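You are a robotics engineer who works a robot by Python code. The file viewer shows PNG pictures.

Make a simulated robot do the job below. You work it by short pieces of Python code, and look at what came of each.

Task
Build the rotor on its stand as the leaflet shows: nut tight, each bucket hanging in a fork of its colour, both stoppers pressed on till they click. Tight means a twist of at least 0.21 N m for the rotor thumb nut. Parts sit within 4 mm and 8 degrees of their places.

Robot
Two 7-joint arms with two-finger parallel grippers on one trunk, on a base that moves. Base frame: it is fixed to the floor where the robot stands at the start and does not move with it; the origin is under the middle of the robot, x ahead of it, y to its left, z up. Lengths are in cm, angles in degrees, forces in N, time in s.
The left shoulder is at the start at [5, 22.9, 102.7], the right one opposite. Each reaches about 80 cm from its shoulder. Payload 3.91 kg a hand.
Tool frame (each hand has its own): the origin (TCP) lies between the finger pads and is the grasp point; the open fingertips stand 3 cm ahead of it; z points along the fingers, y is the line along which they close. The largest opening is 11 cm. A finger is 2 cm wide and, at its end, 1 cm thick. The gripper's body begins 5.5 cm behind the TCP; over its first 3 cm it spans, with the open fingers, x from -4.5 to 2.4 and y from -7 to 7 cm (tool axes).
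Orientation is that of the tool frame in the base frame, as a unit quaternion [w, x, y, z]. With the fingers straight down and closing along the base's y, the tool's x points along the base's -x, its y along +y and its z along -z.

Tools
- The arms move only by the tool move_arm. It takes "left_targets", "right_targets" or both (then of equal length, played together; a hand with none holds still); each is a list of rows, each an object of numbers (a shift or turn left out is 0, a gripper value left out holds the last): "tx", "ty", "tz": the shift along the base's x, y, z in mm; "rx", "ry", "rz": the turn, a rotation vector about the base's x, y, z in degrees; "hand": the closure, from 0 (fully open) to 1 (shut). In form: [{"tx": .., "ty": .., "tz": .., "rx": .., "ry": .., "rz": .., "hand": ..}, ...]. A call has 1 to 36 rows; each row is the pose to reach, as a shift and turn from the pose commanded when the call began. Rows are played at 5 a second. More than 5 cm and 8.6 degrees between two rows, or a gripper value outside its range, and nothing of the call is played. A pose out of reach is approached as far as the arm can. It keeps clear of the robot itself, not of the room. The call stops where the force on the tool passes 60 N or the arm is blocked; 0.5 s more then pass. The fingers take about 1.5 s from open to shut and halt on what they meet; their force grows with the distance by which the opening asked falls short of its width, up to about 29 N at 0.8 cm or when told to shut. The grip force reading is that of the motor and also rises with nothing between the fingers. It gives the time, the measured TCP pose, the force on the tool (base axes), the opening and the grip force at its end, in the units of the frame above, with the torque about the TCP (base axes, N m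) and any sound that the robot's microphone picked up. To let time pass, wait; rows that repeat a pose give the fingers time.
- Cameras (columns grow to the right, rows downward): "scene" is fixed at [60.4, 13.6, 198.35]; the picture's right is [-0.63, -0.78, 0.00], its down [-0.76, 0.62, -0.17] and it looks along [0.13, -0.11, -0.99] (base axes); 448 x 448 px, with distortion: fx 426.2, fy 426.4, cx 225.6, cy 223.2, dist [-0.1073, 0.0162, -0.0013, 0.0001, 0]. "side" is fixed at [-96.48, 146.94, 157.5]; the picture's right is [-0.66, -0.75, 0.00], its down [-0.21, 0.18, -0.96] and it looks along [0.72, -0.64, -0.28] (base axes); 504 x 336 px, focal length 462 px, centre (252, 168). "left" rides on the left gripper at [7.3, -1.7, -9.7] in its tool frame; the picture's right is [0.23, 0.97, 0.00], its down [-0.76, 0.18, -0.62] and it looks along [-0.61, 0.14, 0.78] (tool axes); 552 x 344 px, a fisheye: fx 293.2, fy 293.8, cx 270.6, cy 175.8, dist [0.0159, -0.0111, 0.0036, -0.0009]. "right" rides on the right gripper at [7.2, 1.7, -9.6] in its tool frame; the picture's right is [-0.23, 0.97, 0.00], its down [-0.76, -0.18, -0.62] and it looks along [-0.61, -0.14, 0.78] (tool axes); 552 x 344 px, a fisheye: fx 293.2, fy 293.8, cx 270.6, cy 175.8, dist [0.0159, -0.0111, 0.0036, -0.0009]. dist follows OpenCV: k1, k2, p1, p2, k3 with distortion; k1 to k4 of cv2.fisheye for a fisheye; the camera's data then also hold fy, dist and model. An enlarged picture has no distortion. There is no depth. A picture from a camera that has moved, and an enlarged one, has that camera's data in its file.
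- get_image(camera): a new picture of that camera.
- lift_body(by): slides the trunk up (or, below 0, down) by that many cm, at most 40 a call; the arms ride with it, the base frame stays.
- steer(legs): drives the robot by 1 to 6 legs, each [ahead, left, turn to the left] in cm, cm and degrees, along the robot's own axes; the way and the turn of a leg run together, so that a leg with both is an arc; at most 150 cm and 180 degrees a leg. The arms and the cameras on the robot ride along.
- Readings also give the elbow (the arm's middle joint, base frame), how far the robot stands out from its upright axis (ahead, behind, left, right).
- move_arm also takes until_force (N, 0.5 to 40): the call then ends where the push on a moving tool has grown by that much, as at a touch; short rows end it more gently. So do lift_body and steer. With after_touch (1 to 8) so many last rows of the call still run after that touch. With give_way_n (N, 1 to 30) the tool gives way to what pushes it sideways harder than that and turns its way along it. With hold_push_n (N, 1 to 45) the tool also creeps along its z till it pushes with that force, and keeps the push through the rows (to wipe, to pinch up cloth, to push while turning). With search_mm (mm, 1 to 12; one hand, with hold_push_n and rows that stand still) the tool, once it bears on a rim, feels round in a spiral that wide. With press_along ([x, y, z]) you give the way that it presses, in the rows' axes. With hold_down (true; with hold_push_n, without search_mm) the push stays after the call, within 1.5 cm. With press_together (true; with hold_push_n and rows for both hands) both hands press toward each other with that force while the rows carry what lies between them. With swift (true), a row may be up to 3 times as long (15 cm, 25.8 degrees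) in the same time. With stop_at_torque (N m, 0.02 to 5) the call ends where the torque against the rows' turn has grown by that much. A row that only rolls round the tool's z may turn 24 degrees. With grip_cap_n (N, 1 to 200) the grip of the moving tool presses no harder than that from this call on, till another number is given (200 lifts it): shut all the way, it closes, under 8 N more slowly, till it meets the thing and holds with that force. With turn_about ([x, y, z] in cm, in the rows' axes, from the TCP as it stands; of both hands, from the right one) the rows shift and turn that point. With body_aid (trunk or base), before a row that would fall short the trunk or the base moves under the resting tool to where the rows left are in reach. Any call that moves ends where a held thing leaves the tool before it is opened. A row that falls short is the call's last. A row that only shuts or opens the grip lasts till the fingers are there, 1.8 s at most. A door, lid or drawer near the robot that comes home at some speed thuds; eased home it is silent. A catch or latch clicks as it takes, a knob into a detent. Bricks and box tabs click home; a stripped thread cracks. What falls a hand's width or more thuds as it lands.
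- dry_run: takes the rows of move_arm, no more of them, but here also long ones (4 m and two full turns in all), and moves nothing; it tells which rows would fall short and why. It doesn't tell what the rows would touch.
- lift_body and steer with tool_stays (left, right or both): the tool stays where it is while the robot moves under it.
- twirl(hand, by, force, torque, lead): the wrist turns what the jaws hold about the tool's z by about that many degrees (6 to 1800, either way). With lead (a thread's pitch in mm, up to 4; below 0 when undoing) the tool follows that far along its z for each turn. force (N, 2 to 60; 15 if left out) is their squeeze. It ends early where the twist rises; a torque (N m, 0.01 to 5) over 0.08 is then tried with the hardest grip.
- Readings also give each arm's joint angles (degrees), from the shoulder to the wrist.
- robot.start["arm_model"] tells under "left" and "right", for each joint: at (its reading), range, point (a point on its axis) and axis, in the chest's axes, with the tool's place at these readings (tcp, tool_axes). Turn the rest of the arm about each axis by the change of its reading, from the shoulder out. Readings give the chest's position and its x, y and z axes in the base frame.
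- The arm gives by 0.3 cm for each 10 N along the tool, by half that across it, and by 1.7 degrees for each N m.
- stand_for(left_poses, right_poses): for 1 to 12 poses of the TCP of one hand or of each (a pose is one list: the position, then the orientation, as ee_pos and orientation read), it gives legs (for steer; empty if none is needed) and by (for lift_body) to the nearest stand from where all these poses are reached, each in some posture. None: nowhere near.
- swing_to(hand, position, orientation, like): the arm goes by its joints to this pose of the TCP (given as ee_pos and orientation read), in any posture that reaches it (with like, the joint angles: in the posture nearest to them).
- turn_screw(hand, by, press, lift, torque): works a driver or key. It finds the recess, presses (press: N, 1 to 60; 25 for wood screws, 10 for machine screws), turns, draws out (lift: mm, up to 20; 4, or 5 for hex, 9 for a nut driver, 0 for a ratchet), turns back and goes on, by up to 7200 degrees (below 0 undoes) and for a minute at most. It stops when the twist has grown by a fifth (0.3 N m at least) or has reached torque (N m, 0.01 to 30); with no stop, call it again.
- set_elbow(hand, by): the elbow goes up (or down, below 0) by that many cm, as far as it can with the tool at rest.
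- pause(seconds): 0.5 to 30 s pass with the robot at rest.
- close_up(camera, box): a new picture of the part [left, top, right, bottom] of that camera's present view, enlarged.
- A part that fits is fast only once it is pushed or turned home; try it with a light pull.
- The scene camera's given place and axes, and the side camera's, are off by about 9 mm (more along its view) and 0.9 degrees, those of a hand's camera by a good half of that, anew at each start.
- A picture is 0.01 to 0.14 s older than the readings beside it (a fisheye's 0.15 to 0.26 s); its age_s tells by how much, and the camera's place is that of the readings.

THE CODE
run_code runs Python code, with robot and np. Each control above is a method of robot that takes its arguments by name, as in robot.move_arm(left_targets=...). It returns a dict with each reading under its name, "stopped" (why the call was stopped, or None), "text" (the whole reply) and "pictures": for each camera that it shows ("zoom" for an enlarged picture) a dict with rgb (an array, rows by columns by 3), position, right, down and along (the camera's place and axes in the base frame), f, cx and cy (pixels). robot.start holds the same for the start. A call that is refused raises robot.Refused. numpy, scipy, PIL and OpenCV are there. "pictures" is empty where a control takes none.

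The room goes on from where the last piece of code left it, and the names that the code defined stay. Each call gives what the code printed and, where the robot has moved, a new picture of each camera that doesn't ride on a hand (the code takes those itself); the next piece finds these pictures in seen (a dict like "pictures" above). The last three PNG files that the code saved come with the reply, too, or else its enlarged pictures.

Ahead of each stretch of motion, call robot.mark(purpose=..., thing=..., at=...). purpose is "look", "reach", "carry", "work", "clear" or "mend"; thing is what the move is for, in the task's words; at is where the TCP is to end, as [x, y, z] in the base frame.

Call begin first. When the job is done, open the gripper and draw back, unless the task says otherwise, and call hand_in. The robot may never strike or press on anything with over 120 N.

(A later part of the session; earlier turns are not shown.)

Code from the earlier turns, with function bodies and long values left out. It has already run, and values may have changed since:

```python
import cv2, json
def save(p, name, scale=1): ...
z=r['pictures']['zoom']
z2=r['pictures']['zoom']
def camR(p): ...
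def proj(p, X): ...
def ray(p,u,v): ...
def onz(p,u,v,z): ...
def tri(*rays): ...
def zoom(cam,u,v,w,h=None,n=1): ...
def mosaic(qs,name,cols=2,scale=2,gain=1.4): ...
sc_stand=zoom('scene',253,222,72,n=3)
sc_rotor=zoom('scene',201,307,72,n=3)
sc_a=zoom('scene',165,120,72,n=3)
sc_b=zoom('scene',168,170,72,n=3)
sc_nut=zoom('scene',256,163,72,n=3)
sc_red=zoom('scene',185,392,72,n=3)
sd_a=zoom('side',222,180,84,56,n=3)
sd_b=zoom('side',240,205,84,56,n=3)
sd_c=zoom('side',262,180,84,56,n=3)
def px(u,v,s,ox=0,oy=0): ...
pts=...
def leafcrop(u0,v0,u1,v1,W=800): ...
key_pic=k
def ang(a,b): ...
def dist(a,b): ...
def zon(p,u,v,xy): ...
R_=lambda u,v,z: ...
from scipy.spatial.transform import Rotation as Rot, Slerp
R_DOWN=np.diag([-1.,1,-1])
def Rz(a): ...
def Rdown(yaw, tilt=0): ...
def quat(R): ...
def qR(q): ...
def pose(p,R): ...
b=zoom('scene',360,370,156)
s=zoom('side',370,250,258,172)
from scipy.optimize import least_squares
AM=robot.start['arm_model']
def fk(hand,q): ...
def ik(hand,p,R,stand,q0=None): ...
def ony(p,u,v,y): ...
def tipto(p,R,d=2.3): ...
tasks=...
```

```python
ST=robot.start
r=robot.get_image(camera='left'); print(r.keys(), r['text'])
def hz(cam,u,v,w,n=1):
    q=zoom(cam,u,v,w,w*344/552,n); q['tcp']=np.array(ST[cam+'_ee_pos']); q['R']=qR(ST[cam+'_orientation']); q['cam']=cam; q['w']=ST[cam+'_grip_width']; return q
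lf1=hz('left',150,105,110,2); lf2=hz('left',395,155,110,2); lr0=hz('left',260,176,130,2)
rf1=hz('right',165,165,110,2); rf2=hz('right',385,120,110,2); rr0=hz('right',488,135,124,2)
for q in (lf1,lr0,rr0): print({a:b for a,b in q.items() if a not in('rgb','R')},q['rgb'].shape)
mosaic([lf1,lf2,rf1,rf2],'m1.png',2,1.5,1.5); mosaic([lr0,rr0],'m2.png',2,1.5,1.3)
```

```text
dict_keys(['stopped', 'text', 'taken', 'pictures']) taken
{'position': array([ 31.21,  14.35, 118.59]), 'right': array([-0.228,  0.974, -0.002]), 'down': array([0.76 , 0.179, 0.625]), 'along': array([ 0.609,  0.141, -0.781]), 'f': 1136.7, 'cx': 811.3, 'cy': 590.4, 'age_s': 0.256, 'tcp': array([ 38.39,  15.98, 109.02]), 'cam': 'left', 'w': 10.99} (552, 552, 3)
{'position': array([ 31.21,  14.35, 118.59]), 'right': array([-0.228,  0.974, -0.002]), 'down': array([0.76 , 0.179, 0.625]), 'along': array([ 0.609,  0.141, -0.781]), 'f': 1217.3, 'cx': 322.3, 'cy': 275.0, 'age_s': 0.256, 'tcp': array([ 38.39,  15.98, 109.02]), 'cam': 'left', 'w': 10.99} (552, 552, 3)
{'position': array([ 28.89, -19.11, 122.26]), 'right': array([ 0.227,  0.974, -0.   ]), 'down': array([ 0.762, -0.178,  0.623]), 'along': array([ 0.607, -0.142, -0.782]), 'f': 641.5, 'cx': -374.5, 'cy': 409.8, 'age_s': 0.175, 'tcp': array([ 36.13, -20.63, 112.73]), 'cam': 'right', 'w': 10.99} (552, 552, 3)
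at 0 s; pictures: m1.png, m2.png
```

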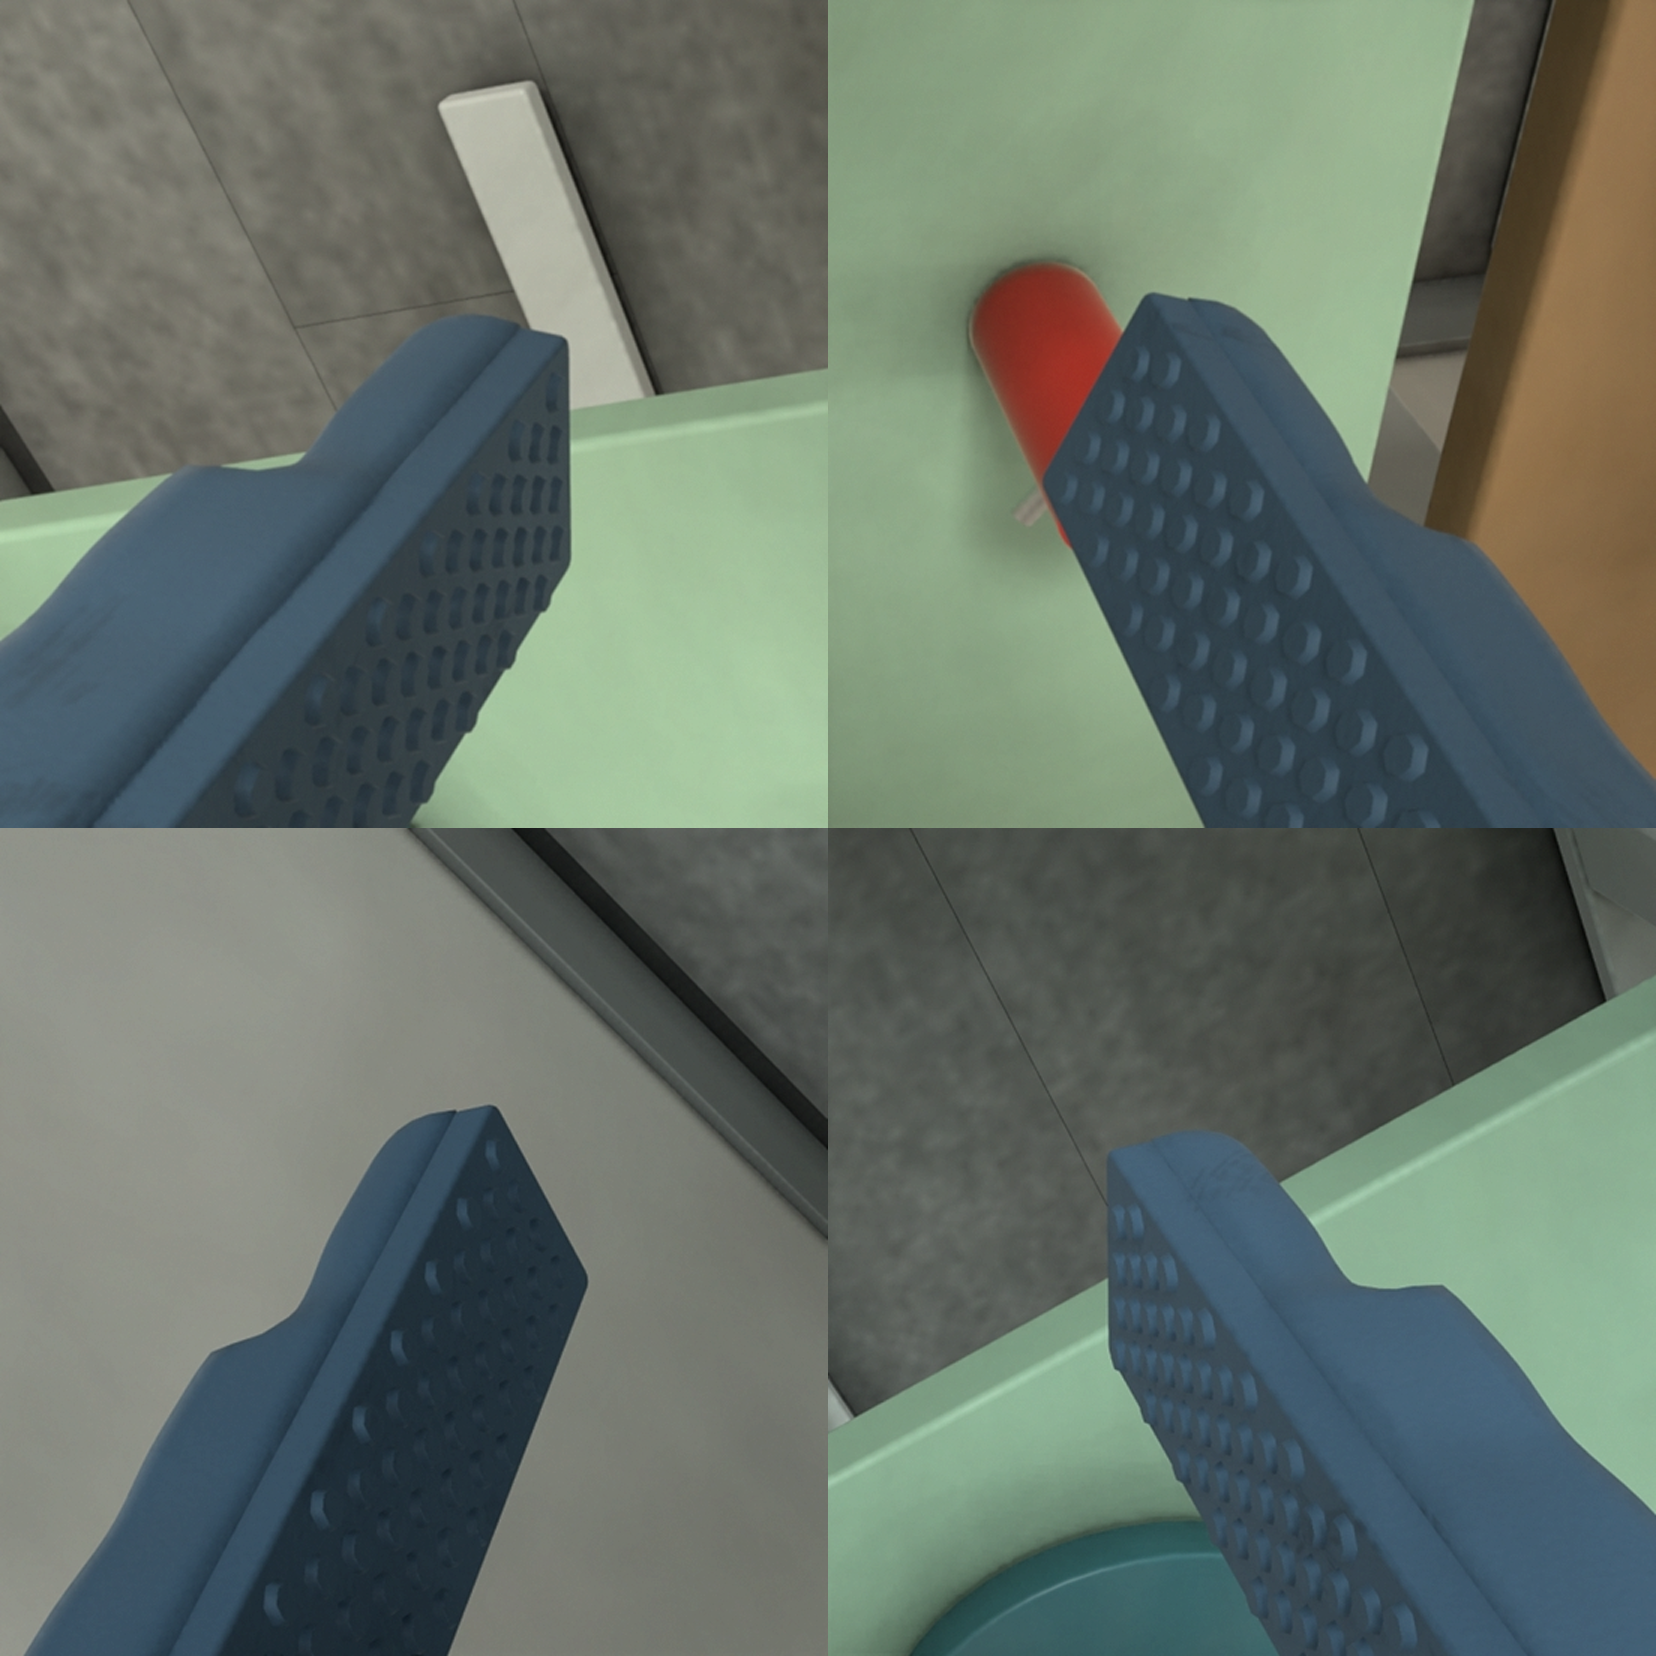

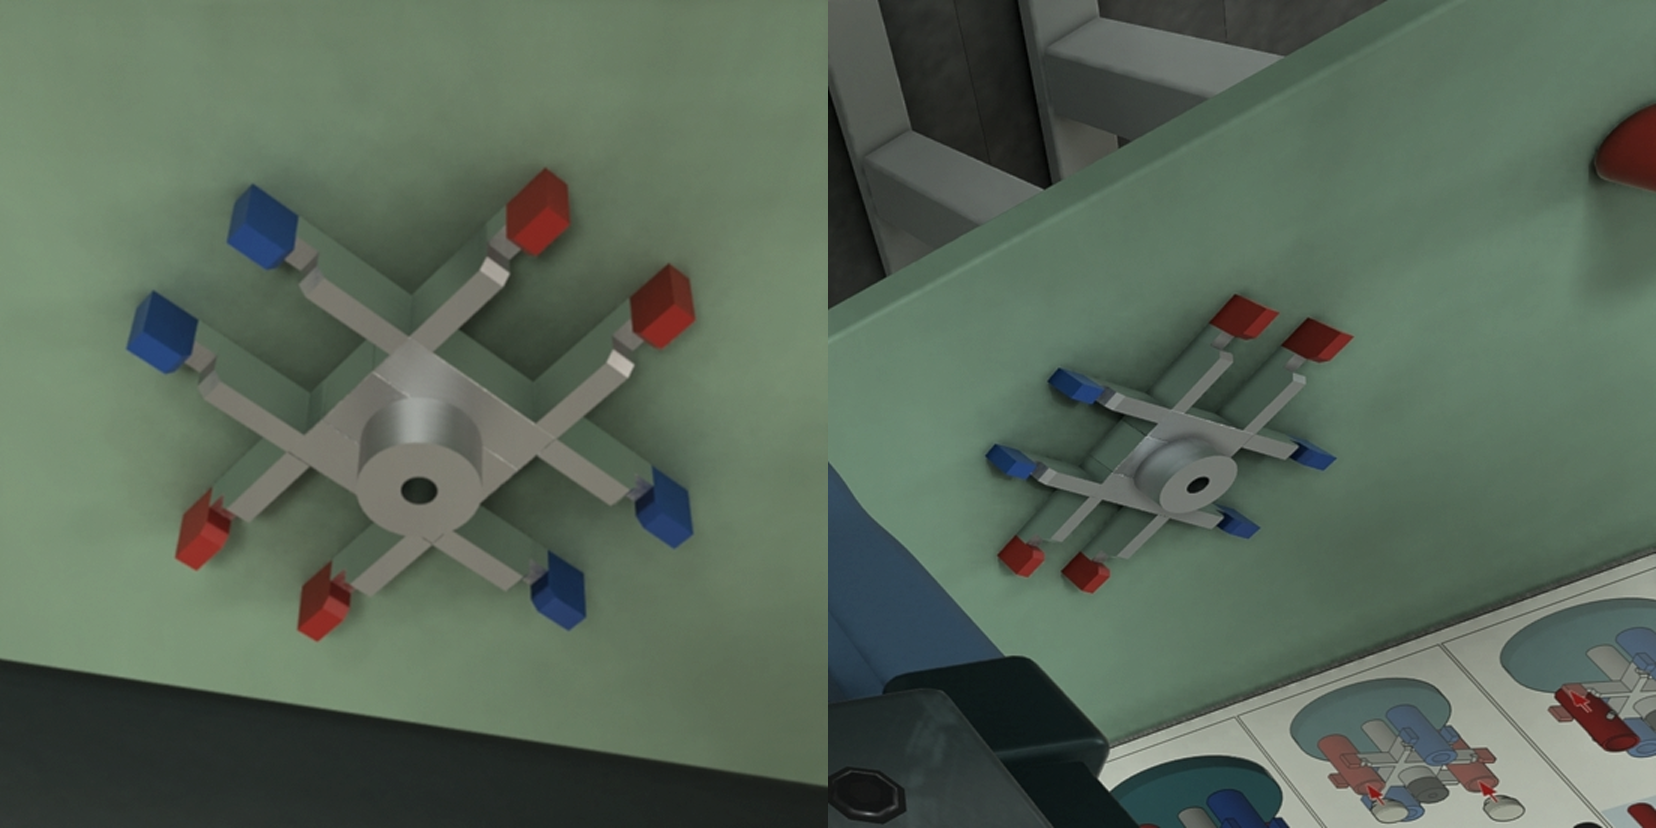

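```python
CAMS=['scene','side','left','right']
for q in (sc_stand,sc_rotor,sc_a,sc_b,sc_nut,sc_red,key_pic,z): q['cam']='scene'
for q in (sd_a,sd_b,sd_c,z2): q['cam']='side'
PAR={}; PRI={}
def par(n,v,s):
    v=np.atleast_1d(np.array(v,float)); PAR[n]=v.copy(); PRI[n]=(v.copy(),np.ones_like(v)*s)
for c in CAMS: par(c,np.zeros(6),np.array([.7,.7,1.3,.7,.7,.7])*(1 if c[0]=='s' else .55))
par('pad',[1.0,0.03,3.0],[.03,.03,.03])
def rv(v): return Rot.from_rotvec(np.radians(v)).as_matrix()
def pkey(q): return 'n_'+q['cam']+str(np.round(q['tcp'],2))
def cal(q,P=None):
    P=P or PAR; c=P[q['cam']]; M=camR(q); o=dict(q)
    pos=q['position']+M.T@c[:3]; M=rv(c[3:])@M
    if 'tcp' in q and pkey(q) in P:
        n=P[pkey(q)]; D=rv(n[3:]); pos=q['tcp']+D@(pos-q['tcp'])+n[:3]; M=M@D.T; o['tcp']=q['tcp']+n[:3]; o['R']=D@q['R']
    o['position']=pos; o['right'],o['down'],o['along']=M
    return o
OBS=[]
def obs(q,what,uv,sig=0.7):
    if 'tcp' in q and pkey(q) not in PAR: par(pkey(q),np.zeros(6),[.03]*3+[.06]*3)
    OBS.append((q,what,np.array(uv,float),sig))
def point(what,P,qc):
    if isinstance(what,str): return P[what]
    if what[0]=='pad':
        _,sx,sy=what[:3]; t,R,w=(qc['tcp'],qc['R'],qc['w']) if len(what)==3 else what[3]
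        return t+R@[sx*P['pad'][0],sy*(w/2+P['pad'][1]),P['pad'][2]]
    return what[1](P,qc)
def solve(show=True,thr=2.5):
    names=list(PAR); idx=np.cumsum([0]+[len(PAR[n]) for n in names])
    x0=np.concatenate([PAR[n] for n in names]); mu=np.concatenate([PRI[n][0] for n in names]); sg=np.concatenate([PRI[n][1] for n in names])
    def f(x):
        P={n:x[idx[i]:idx[i+1]] for i,n in enumerate(names)}; C={}; out=[]
        for q,w,uv,s in OBS:
            if id(q) not in C: C[id(q)]=cal(q,P)
            out.append((proj(C[id(q)],point(w,P,C[id(q)]))-uv)/s)
        return np.r_[np.concatenate(out),(x-mu)/sg]
    s=least_squares(f,x0,method='lm',max_nfev=8*len(x0))
    cov=np.linalg.inv(s.jac.T@s.jac); sd=np.sqrt(np.diag(cov))
    for i,n in enumerate(names):
        PAR[n]=s.x[idx[i]:idx[i+1]].copy()
        if show is True or (show and any(n.startswith(a) for a in show)): print(n,PAR[n],'+-',np.round(sd[idx[i]:idx[i+1]],2))
    e=s.fun[:2*len(OBS)].reshape(-1,2); print('rms',np.sqrt((e**2).mean()))
    for j,((q,w,uv,sg_),ee) in enumerate(zip(OBS,e)):
        if np.abs(ee).max()>thr: print('  big',j,q['cam'],w if isinstance(w,str) else w[0],uv,ee*sg_)
for q,sy,a,b,ox,oy in [(lf1,-1,(569,338),(572,566),0,0),(lf2,1,(1149,291),(1042,483),828,0),(rf1,-1,(496,1104),(590,1281),0,828),(rf2,1,(1108,1152),(1109,1356),828,828)]:
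    obs(q,('pad',1,sy),px(*a,1.5,ox,oy),1.5); obs(q,('pad',-1,sy),px(*b,1.5,ox,oy),1.5)
L0=(lf1['tcp'],lf1['R'],10.99)
obs(sd_c,('pad',-1,-1,L0),px(1082,171,3),2); obs(sd_c,('pad',1,-1,L0),px(1140,184,3),2)
for n,a,b in [('rotor',(sc_rotor,px(1338,447,2,896)),(sd_b,px(605,438,3))),('red1',(sc_red,px(1294,309,2,896)),(sd_b,px(401,528,3))),('red2',(sc_a,px(465,399,2)),(sd_a,px(633,198,3))),('blueR',(sc_a,px(737,694,2)),(sd_a,px(827,258,3))),('blueL',(sc_b,px(1129,308,2,896)),(sd_a,px(486,307,3))),('stop1',(sc_b,px(1399,728,2,896)),(sd_a,px(658,576,3))),('standdisc',(sc_stand,px(450,457,2)),(sd_b,px(1115,212,3)))]:
    par(n,tri(*pts[n])[0],20); sg=1.5 if n[0]=='s' else .6; obs(a[0],n,a[1],sg); obs(b[0],n,b[1],sg)
obs(lr0,'rotor',px(419,490.5,1.5)); obs(rr0,'rotor',px(1198,485,1.5,828))
# rotor tip corners: local x = red axis; rg = half length, outer half width, inner half width, tip top below hub top, bottom below hub top
par('ryaw',[-28.4],5); par('rg',[7.57,2.5,1.76,1.4,3.5],.5)
def rloc(P,col,sl,sw,outer,top):
    g=P['rg']; l=sl*g[0]; w=sw*(g[1] if outer else g[2]); zz=-(g[3] if top else g[4])
    return np.array([l,w,zz] if col=='r' else [w,l,zz])
def rc(*a): return ('rc%s'%(a,),lambda P,qc:P['rotor']+Rz(P['ryaw'][0])@rloc(P,*a))
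solve()
ALLC=[(c,sl,sw,o,t) for c in 'rb' for sl in(1,-1) for sw in(1,-1) for o in (1,0) for t in (1,0)]
def snap(q,uvs,top=None,sig=.8):
    qc=cal(q); cs=[a for a in ALLC if top is None or a[4]==top]
    pr=proj(qc,np.array([point(rc(*a),PAR,qc) for a in cs]))
    for uv in uvs:
        d=np.linalg.norm(pr-uv,axis=1); i=d.argmin(); print(cs[i],round(d[i],1),end='; '); obs(q,rc(*cs[i]),uv,sig)
    print()
snap(sc_rotor,[px(u,v,2,896) for u,v in [(1171,127),(1359,90),(985,400),(991,433),(1017,594),(1023,627),(1292,817),(1484,779),(1658,268),(1664,301),(1694,461),(1700,494)]],1)
snap(lr0,[px(u,v,1.5) for u,v in [(127,348),(227,242),(175,556),(195,570),(297,628),(318,642),(569,630),(586,615),(676,549),(693,534),(695,316),(570,219)]],1)
snap(lr0,[px(u,v,1.5) for u,v in [(154,291),(253,184),(546,169),(669,264)]],0)
snap(rr0,[px(u,v,1.5,828) for u,v in [(1278,313),(1353,337),(1336,459),(1260,528),(1025,577),(1091,593)]],1)
snap(sd_b,[px(u,v,3) for u,v in [(592,677),(759,664),(912,580)]],0)
solve()
```

```text
scene [ 0.428 -0.054 -0.103 -0.237 -0.547 -0.108] +- [0.59 0.63 0.67 0.32 0.3  0.22]
side [ 0.074 -0.105 -0.005 -0.161 -0.152  0.514] +- [0.64 0.67 1.14 0.19 0.18 0.34]
left [-0.38   0.264  0.436 -0.013  0.135 -0.212] +- [0.08 0.07 0.08 0.26 0.28 0.11]
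right [ 0.091  0.001 -1.278  0.194 -0.095 -0.205] +- [0.07 0.07 0.09 0.26 0.22 0.09]
pad [0.968 0.03  3.002] +- [0.01 0.03 0.03]
n_left[ 38.39  15.98 109.02] [-0.001  0.001 -0.001  0.001  0.003  0.001] +- [0.03 0.03 0.03 0.06 0.06 0.06]
n_right[ 36.13 -20.63 112.73] [ 0.002 -0.     0.001  0.004 -0.006 -0.005] +- [0.03 0.03 0.03 0.06 0.06 0.06]
rotor [61.784 19.266 83.533] +- [0.22 0.14 0.23]
red1 [50.558 34.553 87.987] +- [0.2  0.19 0.22]
red2 [108.374  -6.254  87.846] +- [0.53 0.29 0.36]
blueR [98.949 -6.655 87.836] +- [0.45 0.27 0.32]
blueL [101.213   4.669  87.817] +- [0.45 0.23 0.34]
stop1 [91.605  5.542 81.813] +- [0.39 0.21 0.35]
standdisc [70.49  -6.546 81.964] +- [0.29 0.22 0.29]
ryaw [-28.4] +- [5.]
rg [7.57 2.5  1.76 1.4  3.5 ] +- [0.5 0.5 0.5 0.5 0.5]
rms 0.14954170645143144
('r', 1, 1, 1, 1) 1.8; ('r', 1, -1, 0, 1) 1.2; ('b', 1, 1, 1, 1) 2.3; ('b', 1, 1, 0, 1) 2.4; ('b', 1, -1, 0, 1) 1.7; ('b', 1, -1, 1, 1) 1.9; ('r', -1, 1, 1, 1) 0.9; ('r', -1, -1, 0, 1) 0.1; ('b', -1, 1, 1, 1) 1.4; ('b', -1, 1, 0, 1) 1.2; ('b', -1, -1, 0, 1) 1.4; ('b', -1, -1, 1, 1) 1.2; 
('b', -1, 1, 1, 1) 7.5; ('b', -1, -1, 0, 1) 6.1; ('r', 1, -1, 1, 1) 8.2; ('r', 1, -1, 0, 1) 7.3; ('r', 1, 1, 0, 1) 8.4; ('r', 1, 1, 1, 1) 7.1; ('b', 1, 1, 1, 1) 7.7; ('b', 1, 1, 0, 1) 8.4; ('b', 1, -1, 0, 1) 6.6; ('b', 1, -1, 1, 1) 6.7; ('r', -1, 1, 1, 1) 8.9; ('r', -1, -1, 0, 1) 9.0; 
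('b', -1, 1, 0, 0) 1.4; ('b', -1, -1, 1, 0) 0.6; ('r', -1, -1, 1, 0) 0.9; ('r', -1, 1, 0, 0) 0.4; 
('r', -1, -1, 1, 1) 2.9; ('r', -1, 1, 0, 1) 2.5; ('b', 1, -1, 1, 1) 5.9; ('b', 1, 1, 0, 1) 5.4; ('r', 1, -1, 1, 1) 3.3; ('r', 1, 1, 0, 1) 3.6; 
('r', -1, 1, 0, 0) 0.7; ('r', -1, -1, 1, 0) 0.6; ('b', -1, -1, 1, 0) 1.0; 
scene [ 0.695  0.32   0.913 -0.168 -0.486 -0.116] +- [0.51 0.56 0.38 0.28 0.25 0.12]
side [ 0.353  0.111  2.833 -0.278 -0.116  0.284] +- [0.44 0.61 0.93 0.17 0.12 0.19]
left [-0.416  0.205  0.476  0.198  0.012 -0.284] +- [0.04 0.04 0.08 0.14 0.15 0.08]
right [-0.008 -0.027 -1.239  0.284 -0.425 -0.135] +- [0.04 0.05 0.09 0.15 0.13 0.08]
pad [0.966 0.013 3.001] +- [0.01 0.03 0.03]
n_left[ 38.39  15.98 109.02] [ 0.011  0.016  0.003  0.024 -0.004 -0.022] +- [0.03 0.03 0.03 0.06 0.06 0.06]
n_right[ 36.13 -20.63 112.73] [-0.012 -0.013 -0.008 -0.019 -0.007  0.045] +- [0.03 0.03 0.03 0.06 0.06 0.06]
rotor [61.385 19.295 84.074] +- [0.14 0.09 0.16]
red1 [50.341 34.35  88.489] +- [0.11 0.12 0.15]
red2 [107.246  -5.847  88.525] +- [0.37 0.17 0.28]
blueR [97.989 -6.251 88.468] +- [0.32 0.16 0.26]
blueL [100.214   4.898  88.479] +- [0.32 0.14 0.25]
stop1 [90.77   5.766 82.528] +- [0.28 0.14 0.28]
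standdisc [69.992 -6.153 82.561] +- [0.2  0.13 0.25]
ryaw [-28.481] +- [0.11]
rg [7.438 2.427 1.752 1.695 3.429] +- [0.03 0.01 0.01 0.03 0.04]
rms 1.1206534861418467
  big 25 right rotor [246.5   323.167] [3.285 0.524]
  big 49 left rc('r', -1, -1, 0, 1) [379.833 145.833] [-0.071  2.619]
  big 54 right rc('r', -1, -1, 1, 1) [299.833 208.5  ] [-2.3   -1.072]
  big 55 right rc('r', -1, 1, 0, 1) [349.833 224.5  ] [-3.349 -0.836]
  big 56 right rc('b', 1, -1, 1, 1) [338.5   305.833] [2.935 1.276]
  big 57 right rc('b', 1, 1, 0, 1) [287.833 351.833] [2.481 1.341]
  big 59 right rc('r', 1, 1, 0, 1) [175.167 395.167] [-2.937 -0.819]
at 0 s; pictures: none, as the robot has not moved
```

```python
del OBS[54:60]
solve(False)
snap(rr0,[px(u,v,1.5,828) for u,v in [(1278,313),(1353,337),(1336,459),(1260,528),(1025,577),(1091,593)]],1)
solve()
```

```text
rms 0.5136774293898014
('r', -1, -1, 0, 1) 0.7; ('r', -1, 1, 1, 1) 0.8; ('b', 1, -1, 1, 1) 0.9; ('b', 1, 1, 0, 1) 0.5; ('r', 1, -1, 0, 1) 1.1; ('r', 1, 1, 1, 1) 0.4; 
scene [ 0.549  0.029 -0.437 -0.336 -0.497 -0.071] +- [0.51 0.55 0.38 0.28 0.25 0.12]
side [ 0.193 -0.072 -0.151 -0.16  -0.116  0.607] +- [0.44 0.61 0.94 0.17 0.12 0.19]
left [-0.364  0.297  0.431 -0.136  0.195 -0.234] +- [0.04 0.04 0.08 0.14 0.15 0.08]
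right [ 0.116  0.005 -1.285  0.181 -0.021 -0.147] +- [0.04 0.05 0.09 0.15 0.13 0.08]
pad [0.968 0.033 3.003] +- [0.01 0.03 0.03]
n_left[ 38.39  15.98 109.02] [ 0.002 -0.001  0.001  0.003  0.006 -0.009] +- [0.03 0.03 0.03 0.06 0.06 0.06]
n_right[ 36.13 -20.63 112.73] [-0.001  0.001  0.001 -0.007 -0.004  0.009] +- [0.03 0.03 0.03 0.06 0.06 0.06]
rotor [61.786 19.235 83.444] +- [0.14 0.09 0.16]
red1 [50.528 34.552 87.916] +- [0.11 0.13 0.15]
red2 [108.654  -6.38   87.689] +- [0.38 0.18 0.29]
blueR [99.171 -6.781 87.698] +- [0.32 0.16 0.26]
blueL [101.434   4.594  87.672] +- [0.32 0.14 0.26]
stop1 [91.776  5.465 81.675] +- [0.29 0.14 0.28]
standdisc [70.578 -6.67  81.875] +- [0.2  0.14 0.25]
ryaw [-28.437] +- [0.1]
rg [7.581 2.49  1.762 1.871 3.535] +- [0.03 0.01 0.01 0.03 0.04]
rms 0.5148466583388553
at 0 s; pictures: none, as the robot has not moved
```

```python
robot.mark(purpose='reach',thing='rotor',at=[61.8,19.2,85.0])
ST=robot.steer(legs=[[28.7,-31.5,42]]); print(ST['text'])
ST=robot.lift_body(by=11); print(ST['text'])
```

```text
time_s: 3.6
left_ee_pos: [54.38, 18.83, 108.85]
left_orientation: [0.001, -0.363, 0.932, 0.001]
left_force: [-0.2, 0.0, 0.8]
left_torque: [-0.02, -0.01, 0.0]
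left_grip_width: 10.99
left_finger_force: 0.0
left_joint angles: [116.1, 38.3, -75.4, 99.5, -62.4, 115.2, -109.8]
left_elbow: [29.79, 29.65, 114.68]
right_ee_pos: [77.52, -9.96, 112.85]
right_orientation: [0.001, -0.364, 0.931, 0.001]
right_force: [-0.2, -0.5, 1.2]
right_torque: [-0.02, -0.01, 0.02]
right_grip_width: 10.99
right_finger_force: 0.0
right_joint angles: [131.1, 45.6, -87.4, 99.0, -53.9, 115.2, -117.5]
right_elbow: [82.87, -35.89, 118.37]
trunk travel left (down, up): [-24.7, 25.6]
robot x, y, heading: [36.82, -19.04, 42.8]
stands out: [43.0, 29.5, 47.3, 50.0]
chest position: [36.9, -19.16, 102.68]
chest axes: [[0.7355, 0.6776, -0.0001], [-0.6776, 0.7355, 0.0001], [0.0002, 0.0, 1.0]]
time_s: 5.5
left_ee_pos: [54.3, 18.74, 119.87]
left_orientation: [0.001, -0.364, 0.931, 0.001]
left_force: [-0.5, 0.1, -0.7]
left_torque: [0.03, 0.02, -0.02]
left_grip_width: 10.99
left_finger_force: 0.1
left_joint angles: [116.0, 38.4, -75.5, 99.6, -62.4, 115.1, -109.8]
left_elbow: [29.6, 29.58, 125.37]
right_ee_pos: [77.56, -9.98, 123.69]
right_orientation: [0.001, -0.364, 0.932, 0.0]
right_force: [0.6, -0.3, -0.3]
right_torque: [-0.02, -0.04, -0.01]
right_grip_width: 10.99
right_finger_force: 0.0
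right_joint angles: [131.1, 45.7, -87.5, 99.2, -53.9, 115.0, -117.5]
right_elbow: [82.96, -35.94, 129.11]
trunk travel left (down, up): [-35.7, 14.6]
robot x, y, heading: [36.85, -19.04, 42.8]
stands out: [43.0, 29.5, 47.4, 50.0]
chest position: [36.98, -19.19, 113.73]
chest axes: [[0.7353, 0.6777, -0.0002], [-0.6777, 0.7353, 0.0], [0.0002, 0.0001, 1.0]]
at 6 s; pictures: scene, side
```

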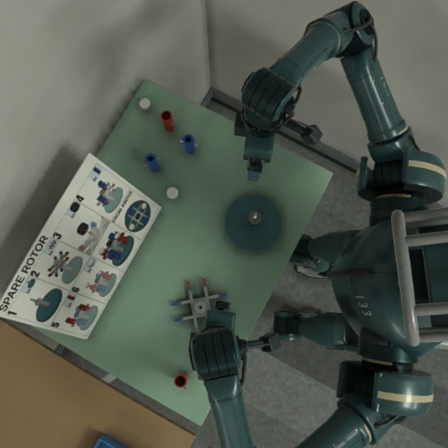

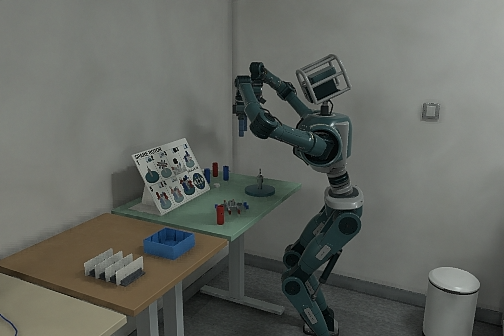

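```python
def tag(q,cam):
    q['cam']=cam
    if cam in('left','right'): q['tcp']=np.array(ST[cam+'_ee_pos']); q['R']=qR(ST[cam+'_orientation']); q['w']=ST[cam+'_grip_width']
    return q
def pic(cam): return tag(dict(robot.get_image(camera=cam)['pictures'][cam]),cam)
def zat(cam,X,w,n=2):
    p=pic(cam); u,v=proj(cal(p),X); H,W=p['rgb'].shape[:2]
    h=w*(2/3 if cam=='side' else 1)
    u=float(np.clip(u,w/2,W-w/2)); v=float(np.clip(v,h/2,H-h/2))
    return tag(zoom(cam,u,v,w,h,n),cam)
l1=pic('left'); r1=pic('right')
mosaic([l1,r1],'m1.png',1,2,1.3)
sd_st=zat('side',PAR['standdisc']+[0,0,7],60,3)
mosaic([sd_st],'m2.png',1,3,1.4)
```

```text
at 6 s; pictures: m1.png, m2.png
```

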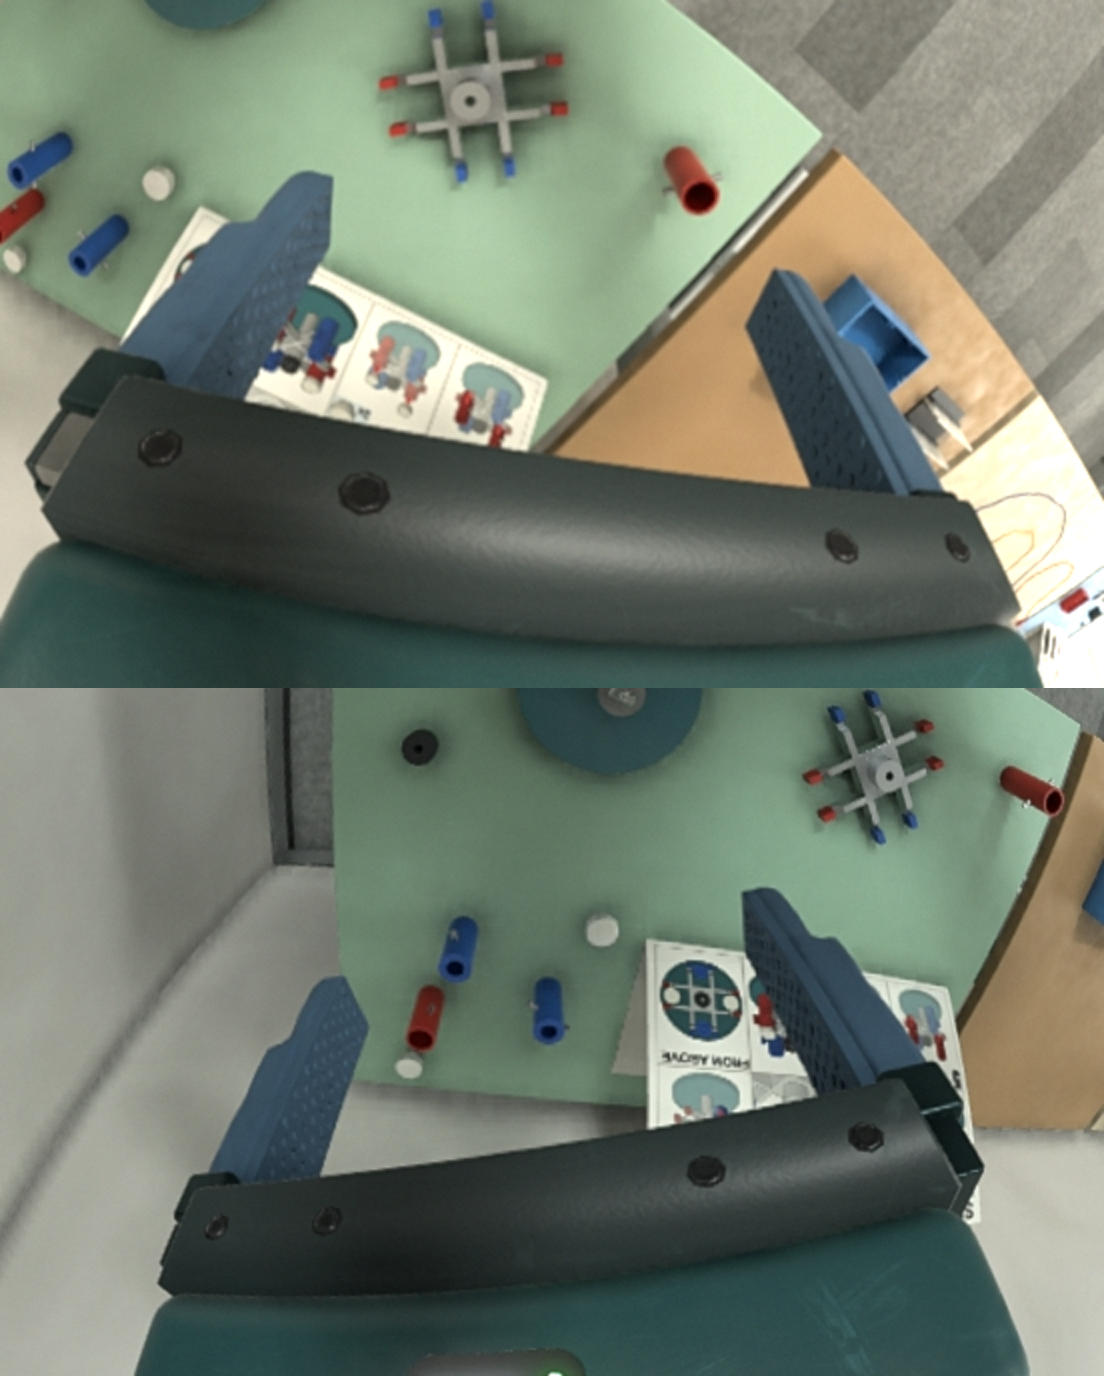

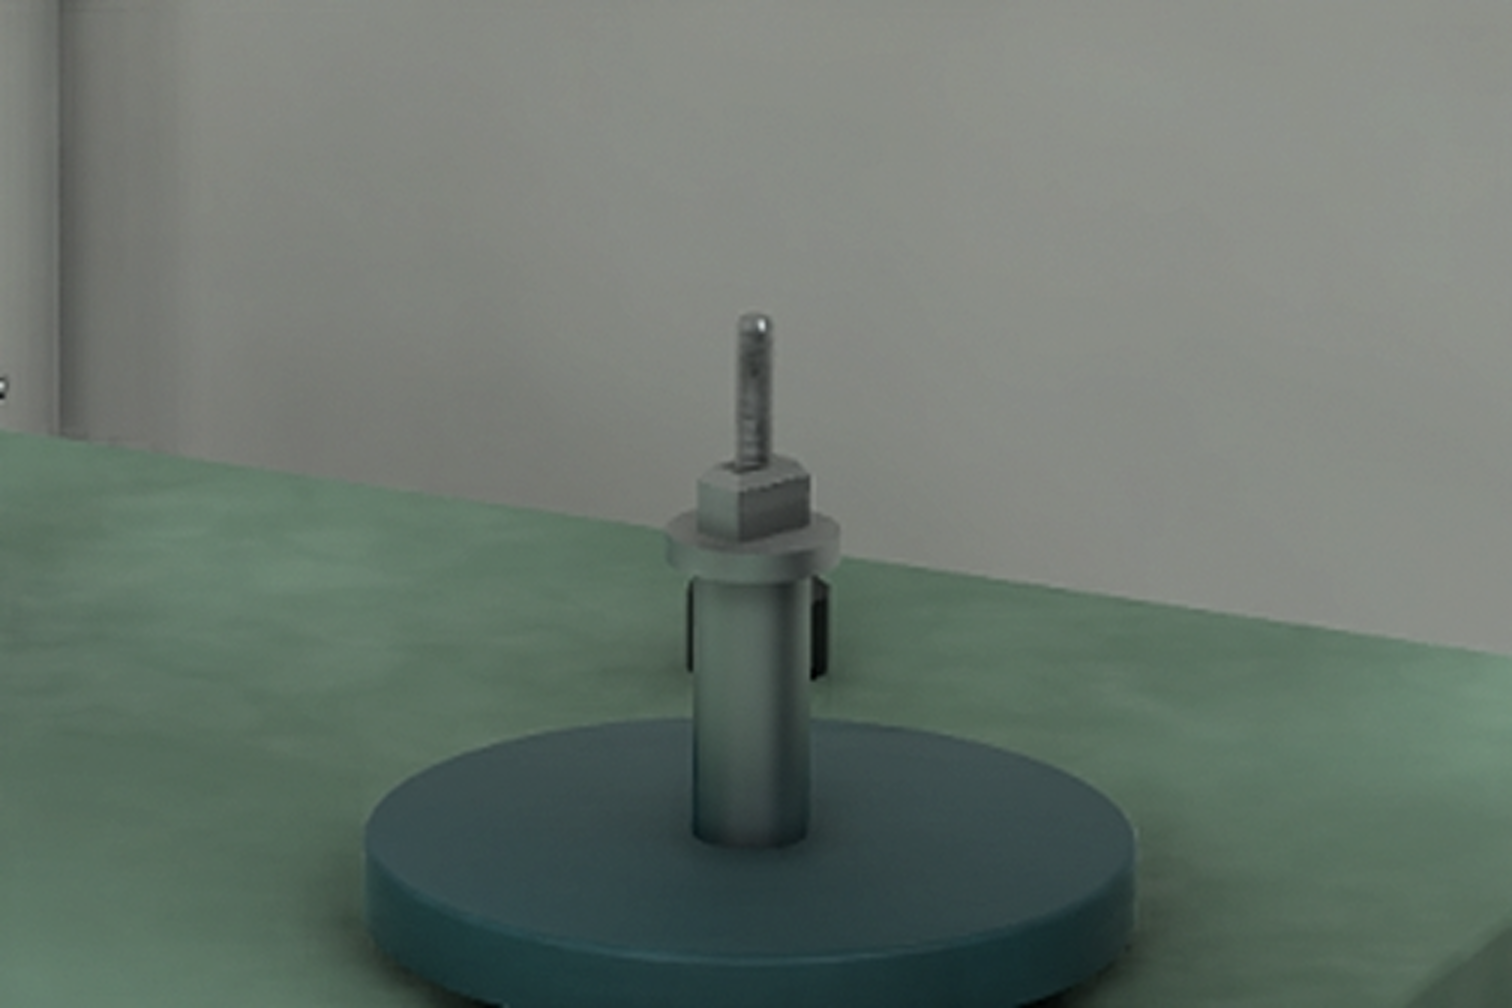

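```python
from scipy.ndimage import map_coordinates, gaussian_filter
from scipy.optimize import minimize
TH=np.linspace(0,2*np.pi,90,endpoint=False)
def circ(X,r,B=np.eye(3),th=TH): return np.asarray(X)+r*(np.cos(th)[:,None]*B[:,0]+np.sin(th)[:,None]*B[:,1])
def fitcirc(q,X,rs,span=.6,B=np.eye(3),th=TH):
    qc=cal(q); X=np.array(X,float)
    im=np.sqrt(q['rgb'].astype(float))
    def score(v,G):
        tot=0; c=X+B[:,:2]@v[:2]
        for r in rs:
            p=proj(qc,circ(c,r*v[2],B,th)); t=proj(qc,circ(c,r*v[2],B,th+.01))-p; n=np.c_[t[:,1],-t[:,0]]; n/=np.linalg.norm(n,axis=1)[:,None]
            a=p+n*1.; b=p-n*1.
            d=np.stack([map_coordinates(g,a.T[::-1],order=1,mode='nearest')-map_coordinates(g,b.T[::-1],order=1,mode='nearest') for g in G])
            tot+=np.sqrt(np.linalg.norm(d,axis=0)).mean()
        return -tot
    G=[gaussian_filter(im[...,i],2) for i in range(3)]
    g=np.linspace(-span,span,19); v=min(([a,b,1.] for a in g for b in g),key=lambda v:score(np.array(v),G))
    for s in (2,1):
        G=[gaussian_filter(im[...,i],s) for i in range(3)]
        v=minimize(score,v,args=(G,),method='Nelder-Mead',options=dict(initial_simplex=np.array(v)+np.r_[np.zeros((1,3)),np.diag([.04,.04,.02])],xatol=1e-3,fatol=1e-4)).x
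    c=X+B[:,:2]@v[:2]; uv=proj(qc,c)
    vis=np.clip(q['rgb']*1.5,0,255).astype(np.uint8).copy()
    for r in rs:
        for p in proj(qc,circ(c,r*v[2],B,th))[::3]: cv2.circle(vis,(int(round(p[0])),int(round(p[1]))),0,(255,255,0),-1)
    rad=max(30,int(np.abs(proj(qc,circ(c,max(max(rs),1.6),B))-uv).max()*1.5))
    vis=cv2.resize(cv2.getRectSubPix(vis,(2*rad+1,2*rad+1),(round(uv[0]),round(uv[1]))),(300,300),interpolation=cv2.INTER_CUBIC)
    return uv,c,v,vis
RAD=dict(rotor=[.47,1.6],red1=[1.3,1.6],red2=[1.3,1.6],blueR=[.86,1.6],blueL=[.86,1.6],nut=[.42,1.56])
def look(cam,names,w=92,span=.6,sig=.6):
    V=[]
    for n in names:
        q=zat(cam,PAR[n],w); uv,c,v,vis=fitcirc(q,PAR[n],RAD[n],span); print(cam,n,uv,v); obs(q,n,uv,sig); V.append(vis); LAST[cam,n]=q
    return V
LAST={}
par('nut',onz(cal(sc_nut),*px(447,441,2),81.8),20); obs(sc_nut,'nut',px(447,441,2),.6)
V=look('left',['rotor','red1','blueL'])+look('right',['rotor','red1','blueL','blueR','red2','nut'])
mosaic(V,'m1.png',5,1,1)
par('tip',[70.6,-6.7,94],20); obs(key_pic,'tip',px(477,367,2),1.); obs(sd_st,'tip',px(755.5,315,3),.6)
solve(['sc','si','l','r','b','st','nut','tip'])
for n,(u,v) in dict(keytop=(754,465),collar=(753,532),disc=(751,830)).items(): print(n,zon(cal(sd_st),*px(u,v,3),PAR['tip']))
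```

```text
left rotor [285.703 302.16 ] [ 0.108 -0.149  0.991]
left red1 [246.625 295.006] [ 0.079 -0.197  0.983]
left blueL [298.392 302.145] [ 0.201 -0.147  0.99 ]
right rotor [222.992 315.826] [0.03  0.163 0.999]
right red1 [301.855 306.909] [0.013 0.021 0.985]
right blueL [280.823 281.411] [0.088 0.266 0.996]
right blueR [292.582 292.132] [0.117 0.233 0.997]
right red2 [291.166 281.419] [0.172 0.208 0.986]
right nut [297.152 220.684] [0.121 0.138 0.997]
scene [ 0.601  0.263 -0.312 -0.444 -0.421  0.   ] +- [0.36 0.43 0.14 0.2  0.19 0.07]
side [ 0.426  0.172  0.055 -0.227 -0.035  0.632] +- [0.36 0.41 0.51 0.11 0.09 0.16]
left [-0.402  0.253  0.466  0.013  0.055 -0.248] +- [0.03 0.03 0.07 0.11 0.09 0.07]
right [ 0.109  0.014 -1.248  0.131 -0.034 -0.181] +- [0.03 0.04 0.08 0.11 0.09 0.06]
rotor [61.831 19.281 83.482] +- [0.06 0.05 0.1 ]
red1 [50.554 34.556 87.883] +- [0.05 0.06 0.11]
red2 [108.688  -6.25   87.753] +- [0.12 0.09 0.14]
blueR [99.183 -6.633 87.783] +- [0.1  0.08 0.13]
blueL [101.422   4.734  87.74 ] +- [0.09 0.08 0.13]
stop1 [91.801  5.574 81.736] +- [0.12 0.1  0.2 ]
standdisc [70.645 -6.572 81.928] +- [0.1  0.09 0.18]
ryaw [-28.383] +- [0.09]
rg [7.575 2.486 1.763 1.872 3.551] +- [0.01 0.01 0.01 0.03 0.04]
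nut [ 83.66  -18.569  81.695] +- [0.1  0.09 0.31]
tip [70.841 -6.652 92.876] +- [0.08 0.07 0.1 ]
rms 0.5216298577570371
keytop [70.823 -6.672 89.717]
collar [70.822 -6.673 88.291]
disc [70.782 -6.716 81.891]
at 6 s; pictures: m1.png
```

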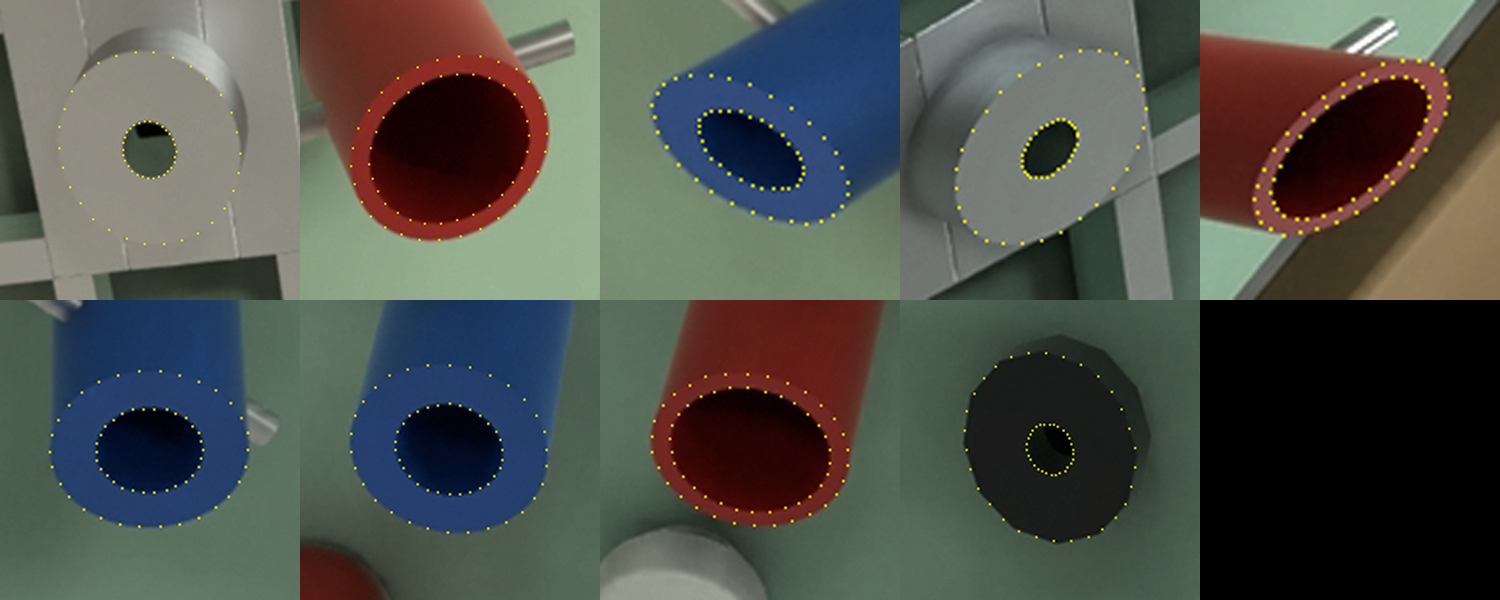

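```python
from scipy.interpolate import BSpline
def cur(h):
    p=np.array(ST[h+'_ee_pos'],float); R=qR(ST[h+'_orientation']); k='n_'+h+str(np.round(p,2))
    if k in PAR: p=p+PAR[k][:3]; R=rv(PAR[k][3:])@R
    return p,R
def path(h,way,R1=None,w=None,rot=(0,1),wr=(0,.7)):
    p0,R0=cur(h); C=np.array([p0]+[np.asarray(a,float) for a in way]); k=min(2,len(C)-1)
    t=np.r_[[0]*k,np.linspace(0,1,len(C)-k+1),[1]*k]; X=BSpline(t,C,k)(np.linspace(0,1,400))
    L=np.r_[0,np.cumsum(np.linalg.norm(np.diff(X,axis=0),axis=1))]+np.linspace(0,1e-9,400)
    r=np.zeros(3) if R1 is None else np.degrees(Rot.from_matrix(R1@R0.T).as_rotvec())
    w0=ST[h+'_grip_width']
    def f(s):
        p=np.array([np.interp(s*L[-1],L,X[:,i]) for i in range(3)]); a=np.clip((s-rot[0])/(rot[1]-rot[0]),0,1)
        d=dict(zip(['tx','ty','tz','rx','ry','rz'],[float(v) for v in np.r_[(p-p0)*10,r*a]]))
        if w is not None: d['hand']=float(np.clip(1-(w0+(w-w0)*np.clip((s-wr[0])/(wr[1]-wr[0]),0,1))/11,0,1))
        return d
    return f,L[-1],np.linalg.norm(r)/(rot[1]-rot[0])
def ease(n,a=.25):
    t=np.arange(1,n+1)/n; v=1/(1-a)
    return np.where(t<a,v*t*t/(2*a),np.where(t>1-a,1-v*(1-t)**2/(2*a),v*(t-a/2)))
def rows(step=4.,nmin=3,**paths):
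    n=max([nmin]+[int(np.ceil(max(L/step,A/8.3)/.75)) for f,L,A in paths.values()])
    assert n<=36,n
    return {h+'_targets':[f(s) for s in ease(n)] for h,(f,L,A) in paths.items()}
def yawtilt(R):
    return round(float(np.degrees(np.arctan2(-R[0,1],R[1,1]))),2), np.round(np.degrees(R[:2,2]),2)
def rep(hs=('left','right')):
    print('t',ST['time_s'],'stopped',ST['stopped'],'chest',ST['chest position'])
    for h in hs: print(' ',h,ST[h+'_ee_pos'],yawtilt(qR(ST[h+'_orientation'])),'F',ST[h+'_force'],'T',ST[h+'_torque'],'w',ST[h+'_grip_width'],ST[h+'_finger_force'],'q',ST[h+'_joint angles'],'el',ST[h+'_elbow'])
    for l in ST['text'].split('\n'):
        if l.split(':')[0] not in robot.start: print('  !',l)
def move(rw,**kw):
    global ST
    ST=robot.move_arm(**rw,**kw); rep([k[:-8] for k in rw]); return ST
def dry(rw): 
    t=robot.dry_run(**rw)['text']; print(t); return t
pr=np.r_[PAR['rotor'][:2],89.]; pn=np.r_[PAR['nut'][:2],88.5]
rw=rows(left=path('left',[pr+[0,0,12],pr],Rdown(61.6),7.0),right=path('right',[pn+[0,0,18],pn],Rdown(39.1),5.0))
dry(rw)
```

```text
every row is in reach
at 6 s; pictures: scene, side
```

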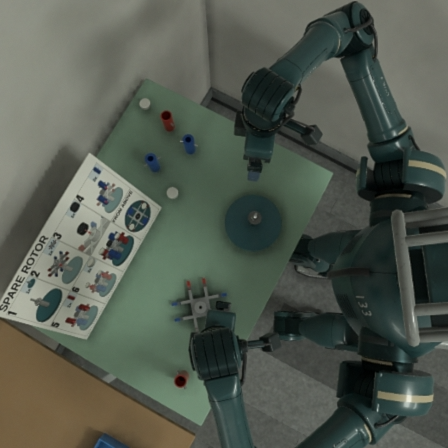

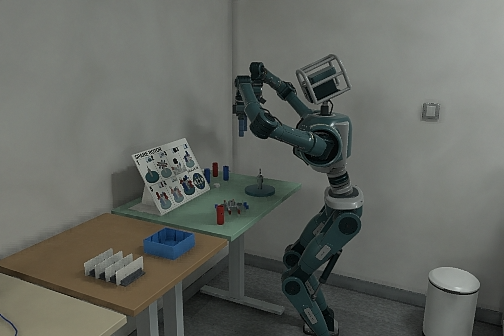

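```python
robot.mark(purpose='reach',thing='rotor',at=[61.8,19.3,83.5])
move(rw)
l2=pic('left'); r2=pic('right')
mosaic([l2,r2],'m1.png',1,2,1.3)
V=look('left',['rotor'],110,sig=1.)+look('right',['nut'],110,sig=1.)
mosaic(V,'m2.png',5,1.5,1)
def padz(cam,w=92):
    out=[]
    for sy in (-1,1):
        p,R=cur(cam); q=zat(cam,p+R@[0,sy*ST[cam+'_grip_width']/2,3],w); qc=cal(q)
        print(cam,sy,[(proj(qc,point(('pad',sx,sy),PAR,qc))+.5)*1.5-.5 for sx in (1,-1)]); out.append(q)
    return out
pz=padz('left')+padz('right'); mosaic(pz,'m3.png',2,1.5,1.5)
```

```text
t 8.5 stopped None chest [36.98, -19.21, 113.73]
  left [61.76, 19.37, 89.0] (61.5, array([-0.04, -0.16])) F [-0.8, 0.2, -0.2] T [0.0, -0.01, 0.01] w 6.98 0.2 q [93.5, 32.7, -104.9, 102.3, -89.8, 76.7, -91.9] el [34.75, 30.5, 115.04]
  right [83.82, -18.52, 88.41] (39.15, array([0.07, 0.15])) F [-0.2, 0.1, 0.3] T [-0.02, 0.0, -0.01] w 5.05 0.2 q [104.9, 74.7, -119.6, 125.3, -95.7, 75.2, -126.2] el [83.34, -47.53, 115.33]
  ! left joints allow a turn about the tool's z of: [80.0, -260.0]
  ! right joints allow a turn about the tool's z of: [290.0, -40.0]
left rotor [242.809 284.271] [ 0.317 -0.193  0.99 ]
right nut [265.414 306.15 ] [ 0.247 -0.049  0.995]
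left -1 [array([453.301, 283.417]), array([420.89 , 583.488])]
left 1 [array([452.845, 296.842]), array([332.186, 555.451])]
right -1 [array([378.018, 300.665]), array([476.438, 547.509])]
right 1 [array([374.972, 295.074]), array([417.612, 562.895])]
at 9 s; pictures: scene, side, m1.png, m3.png
```

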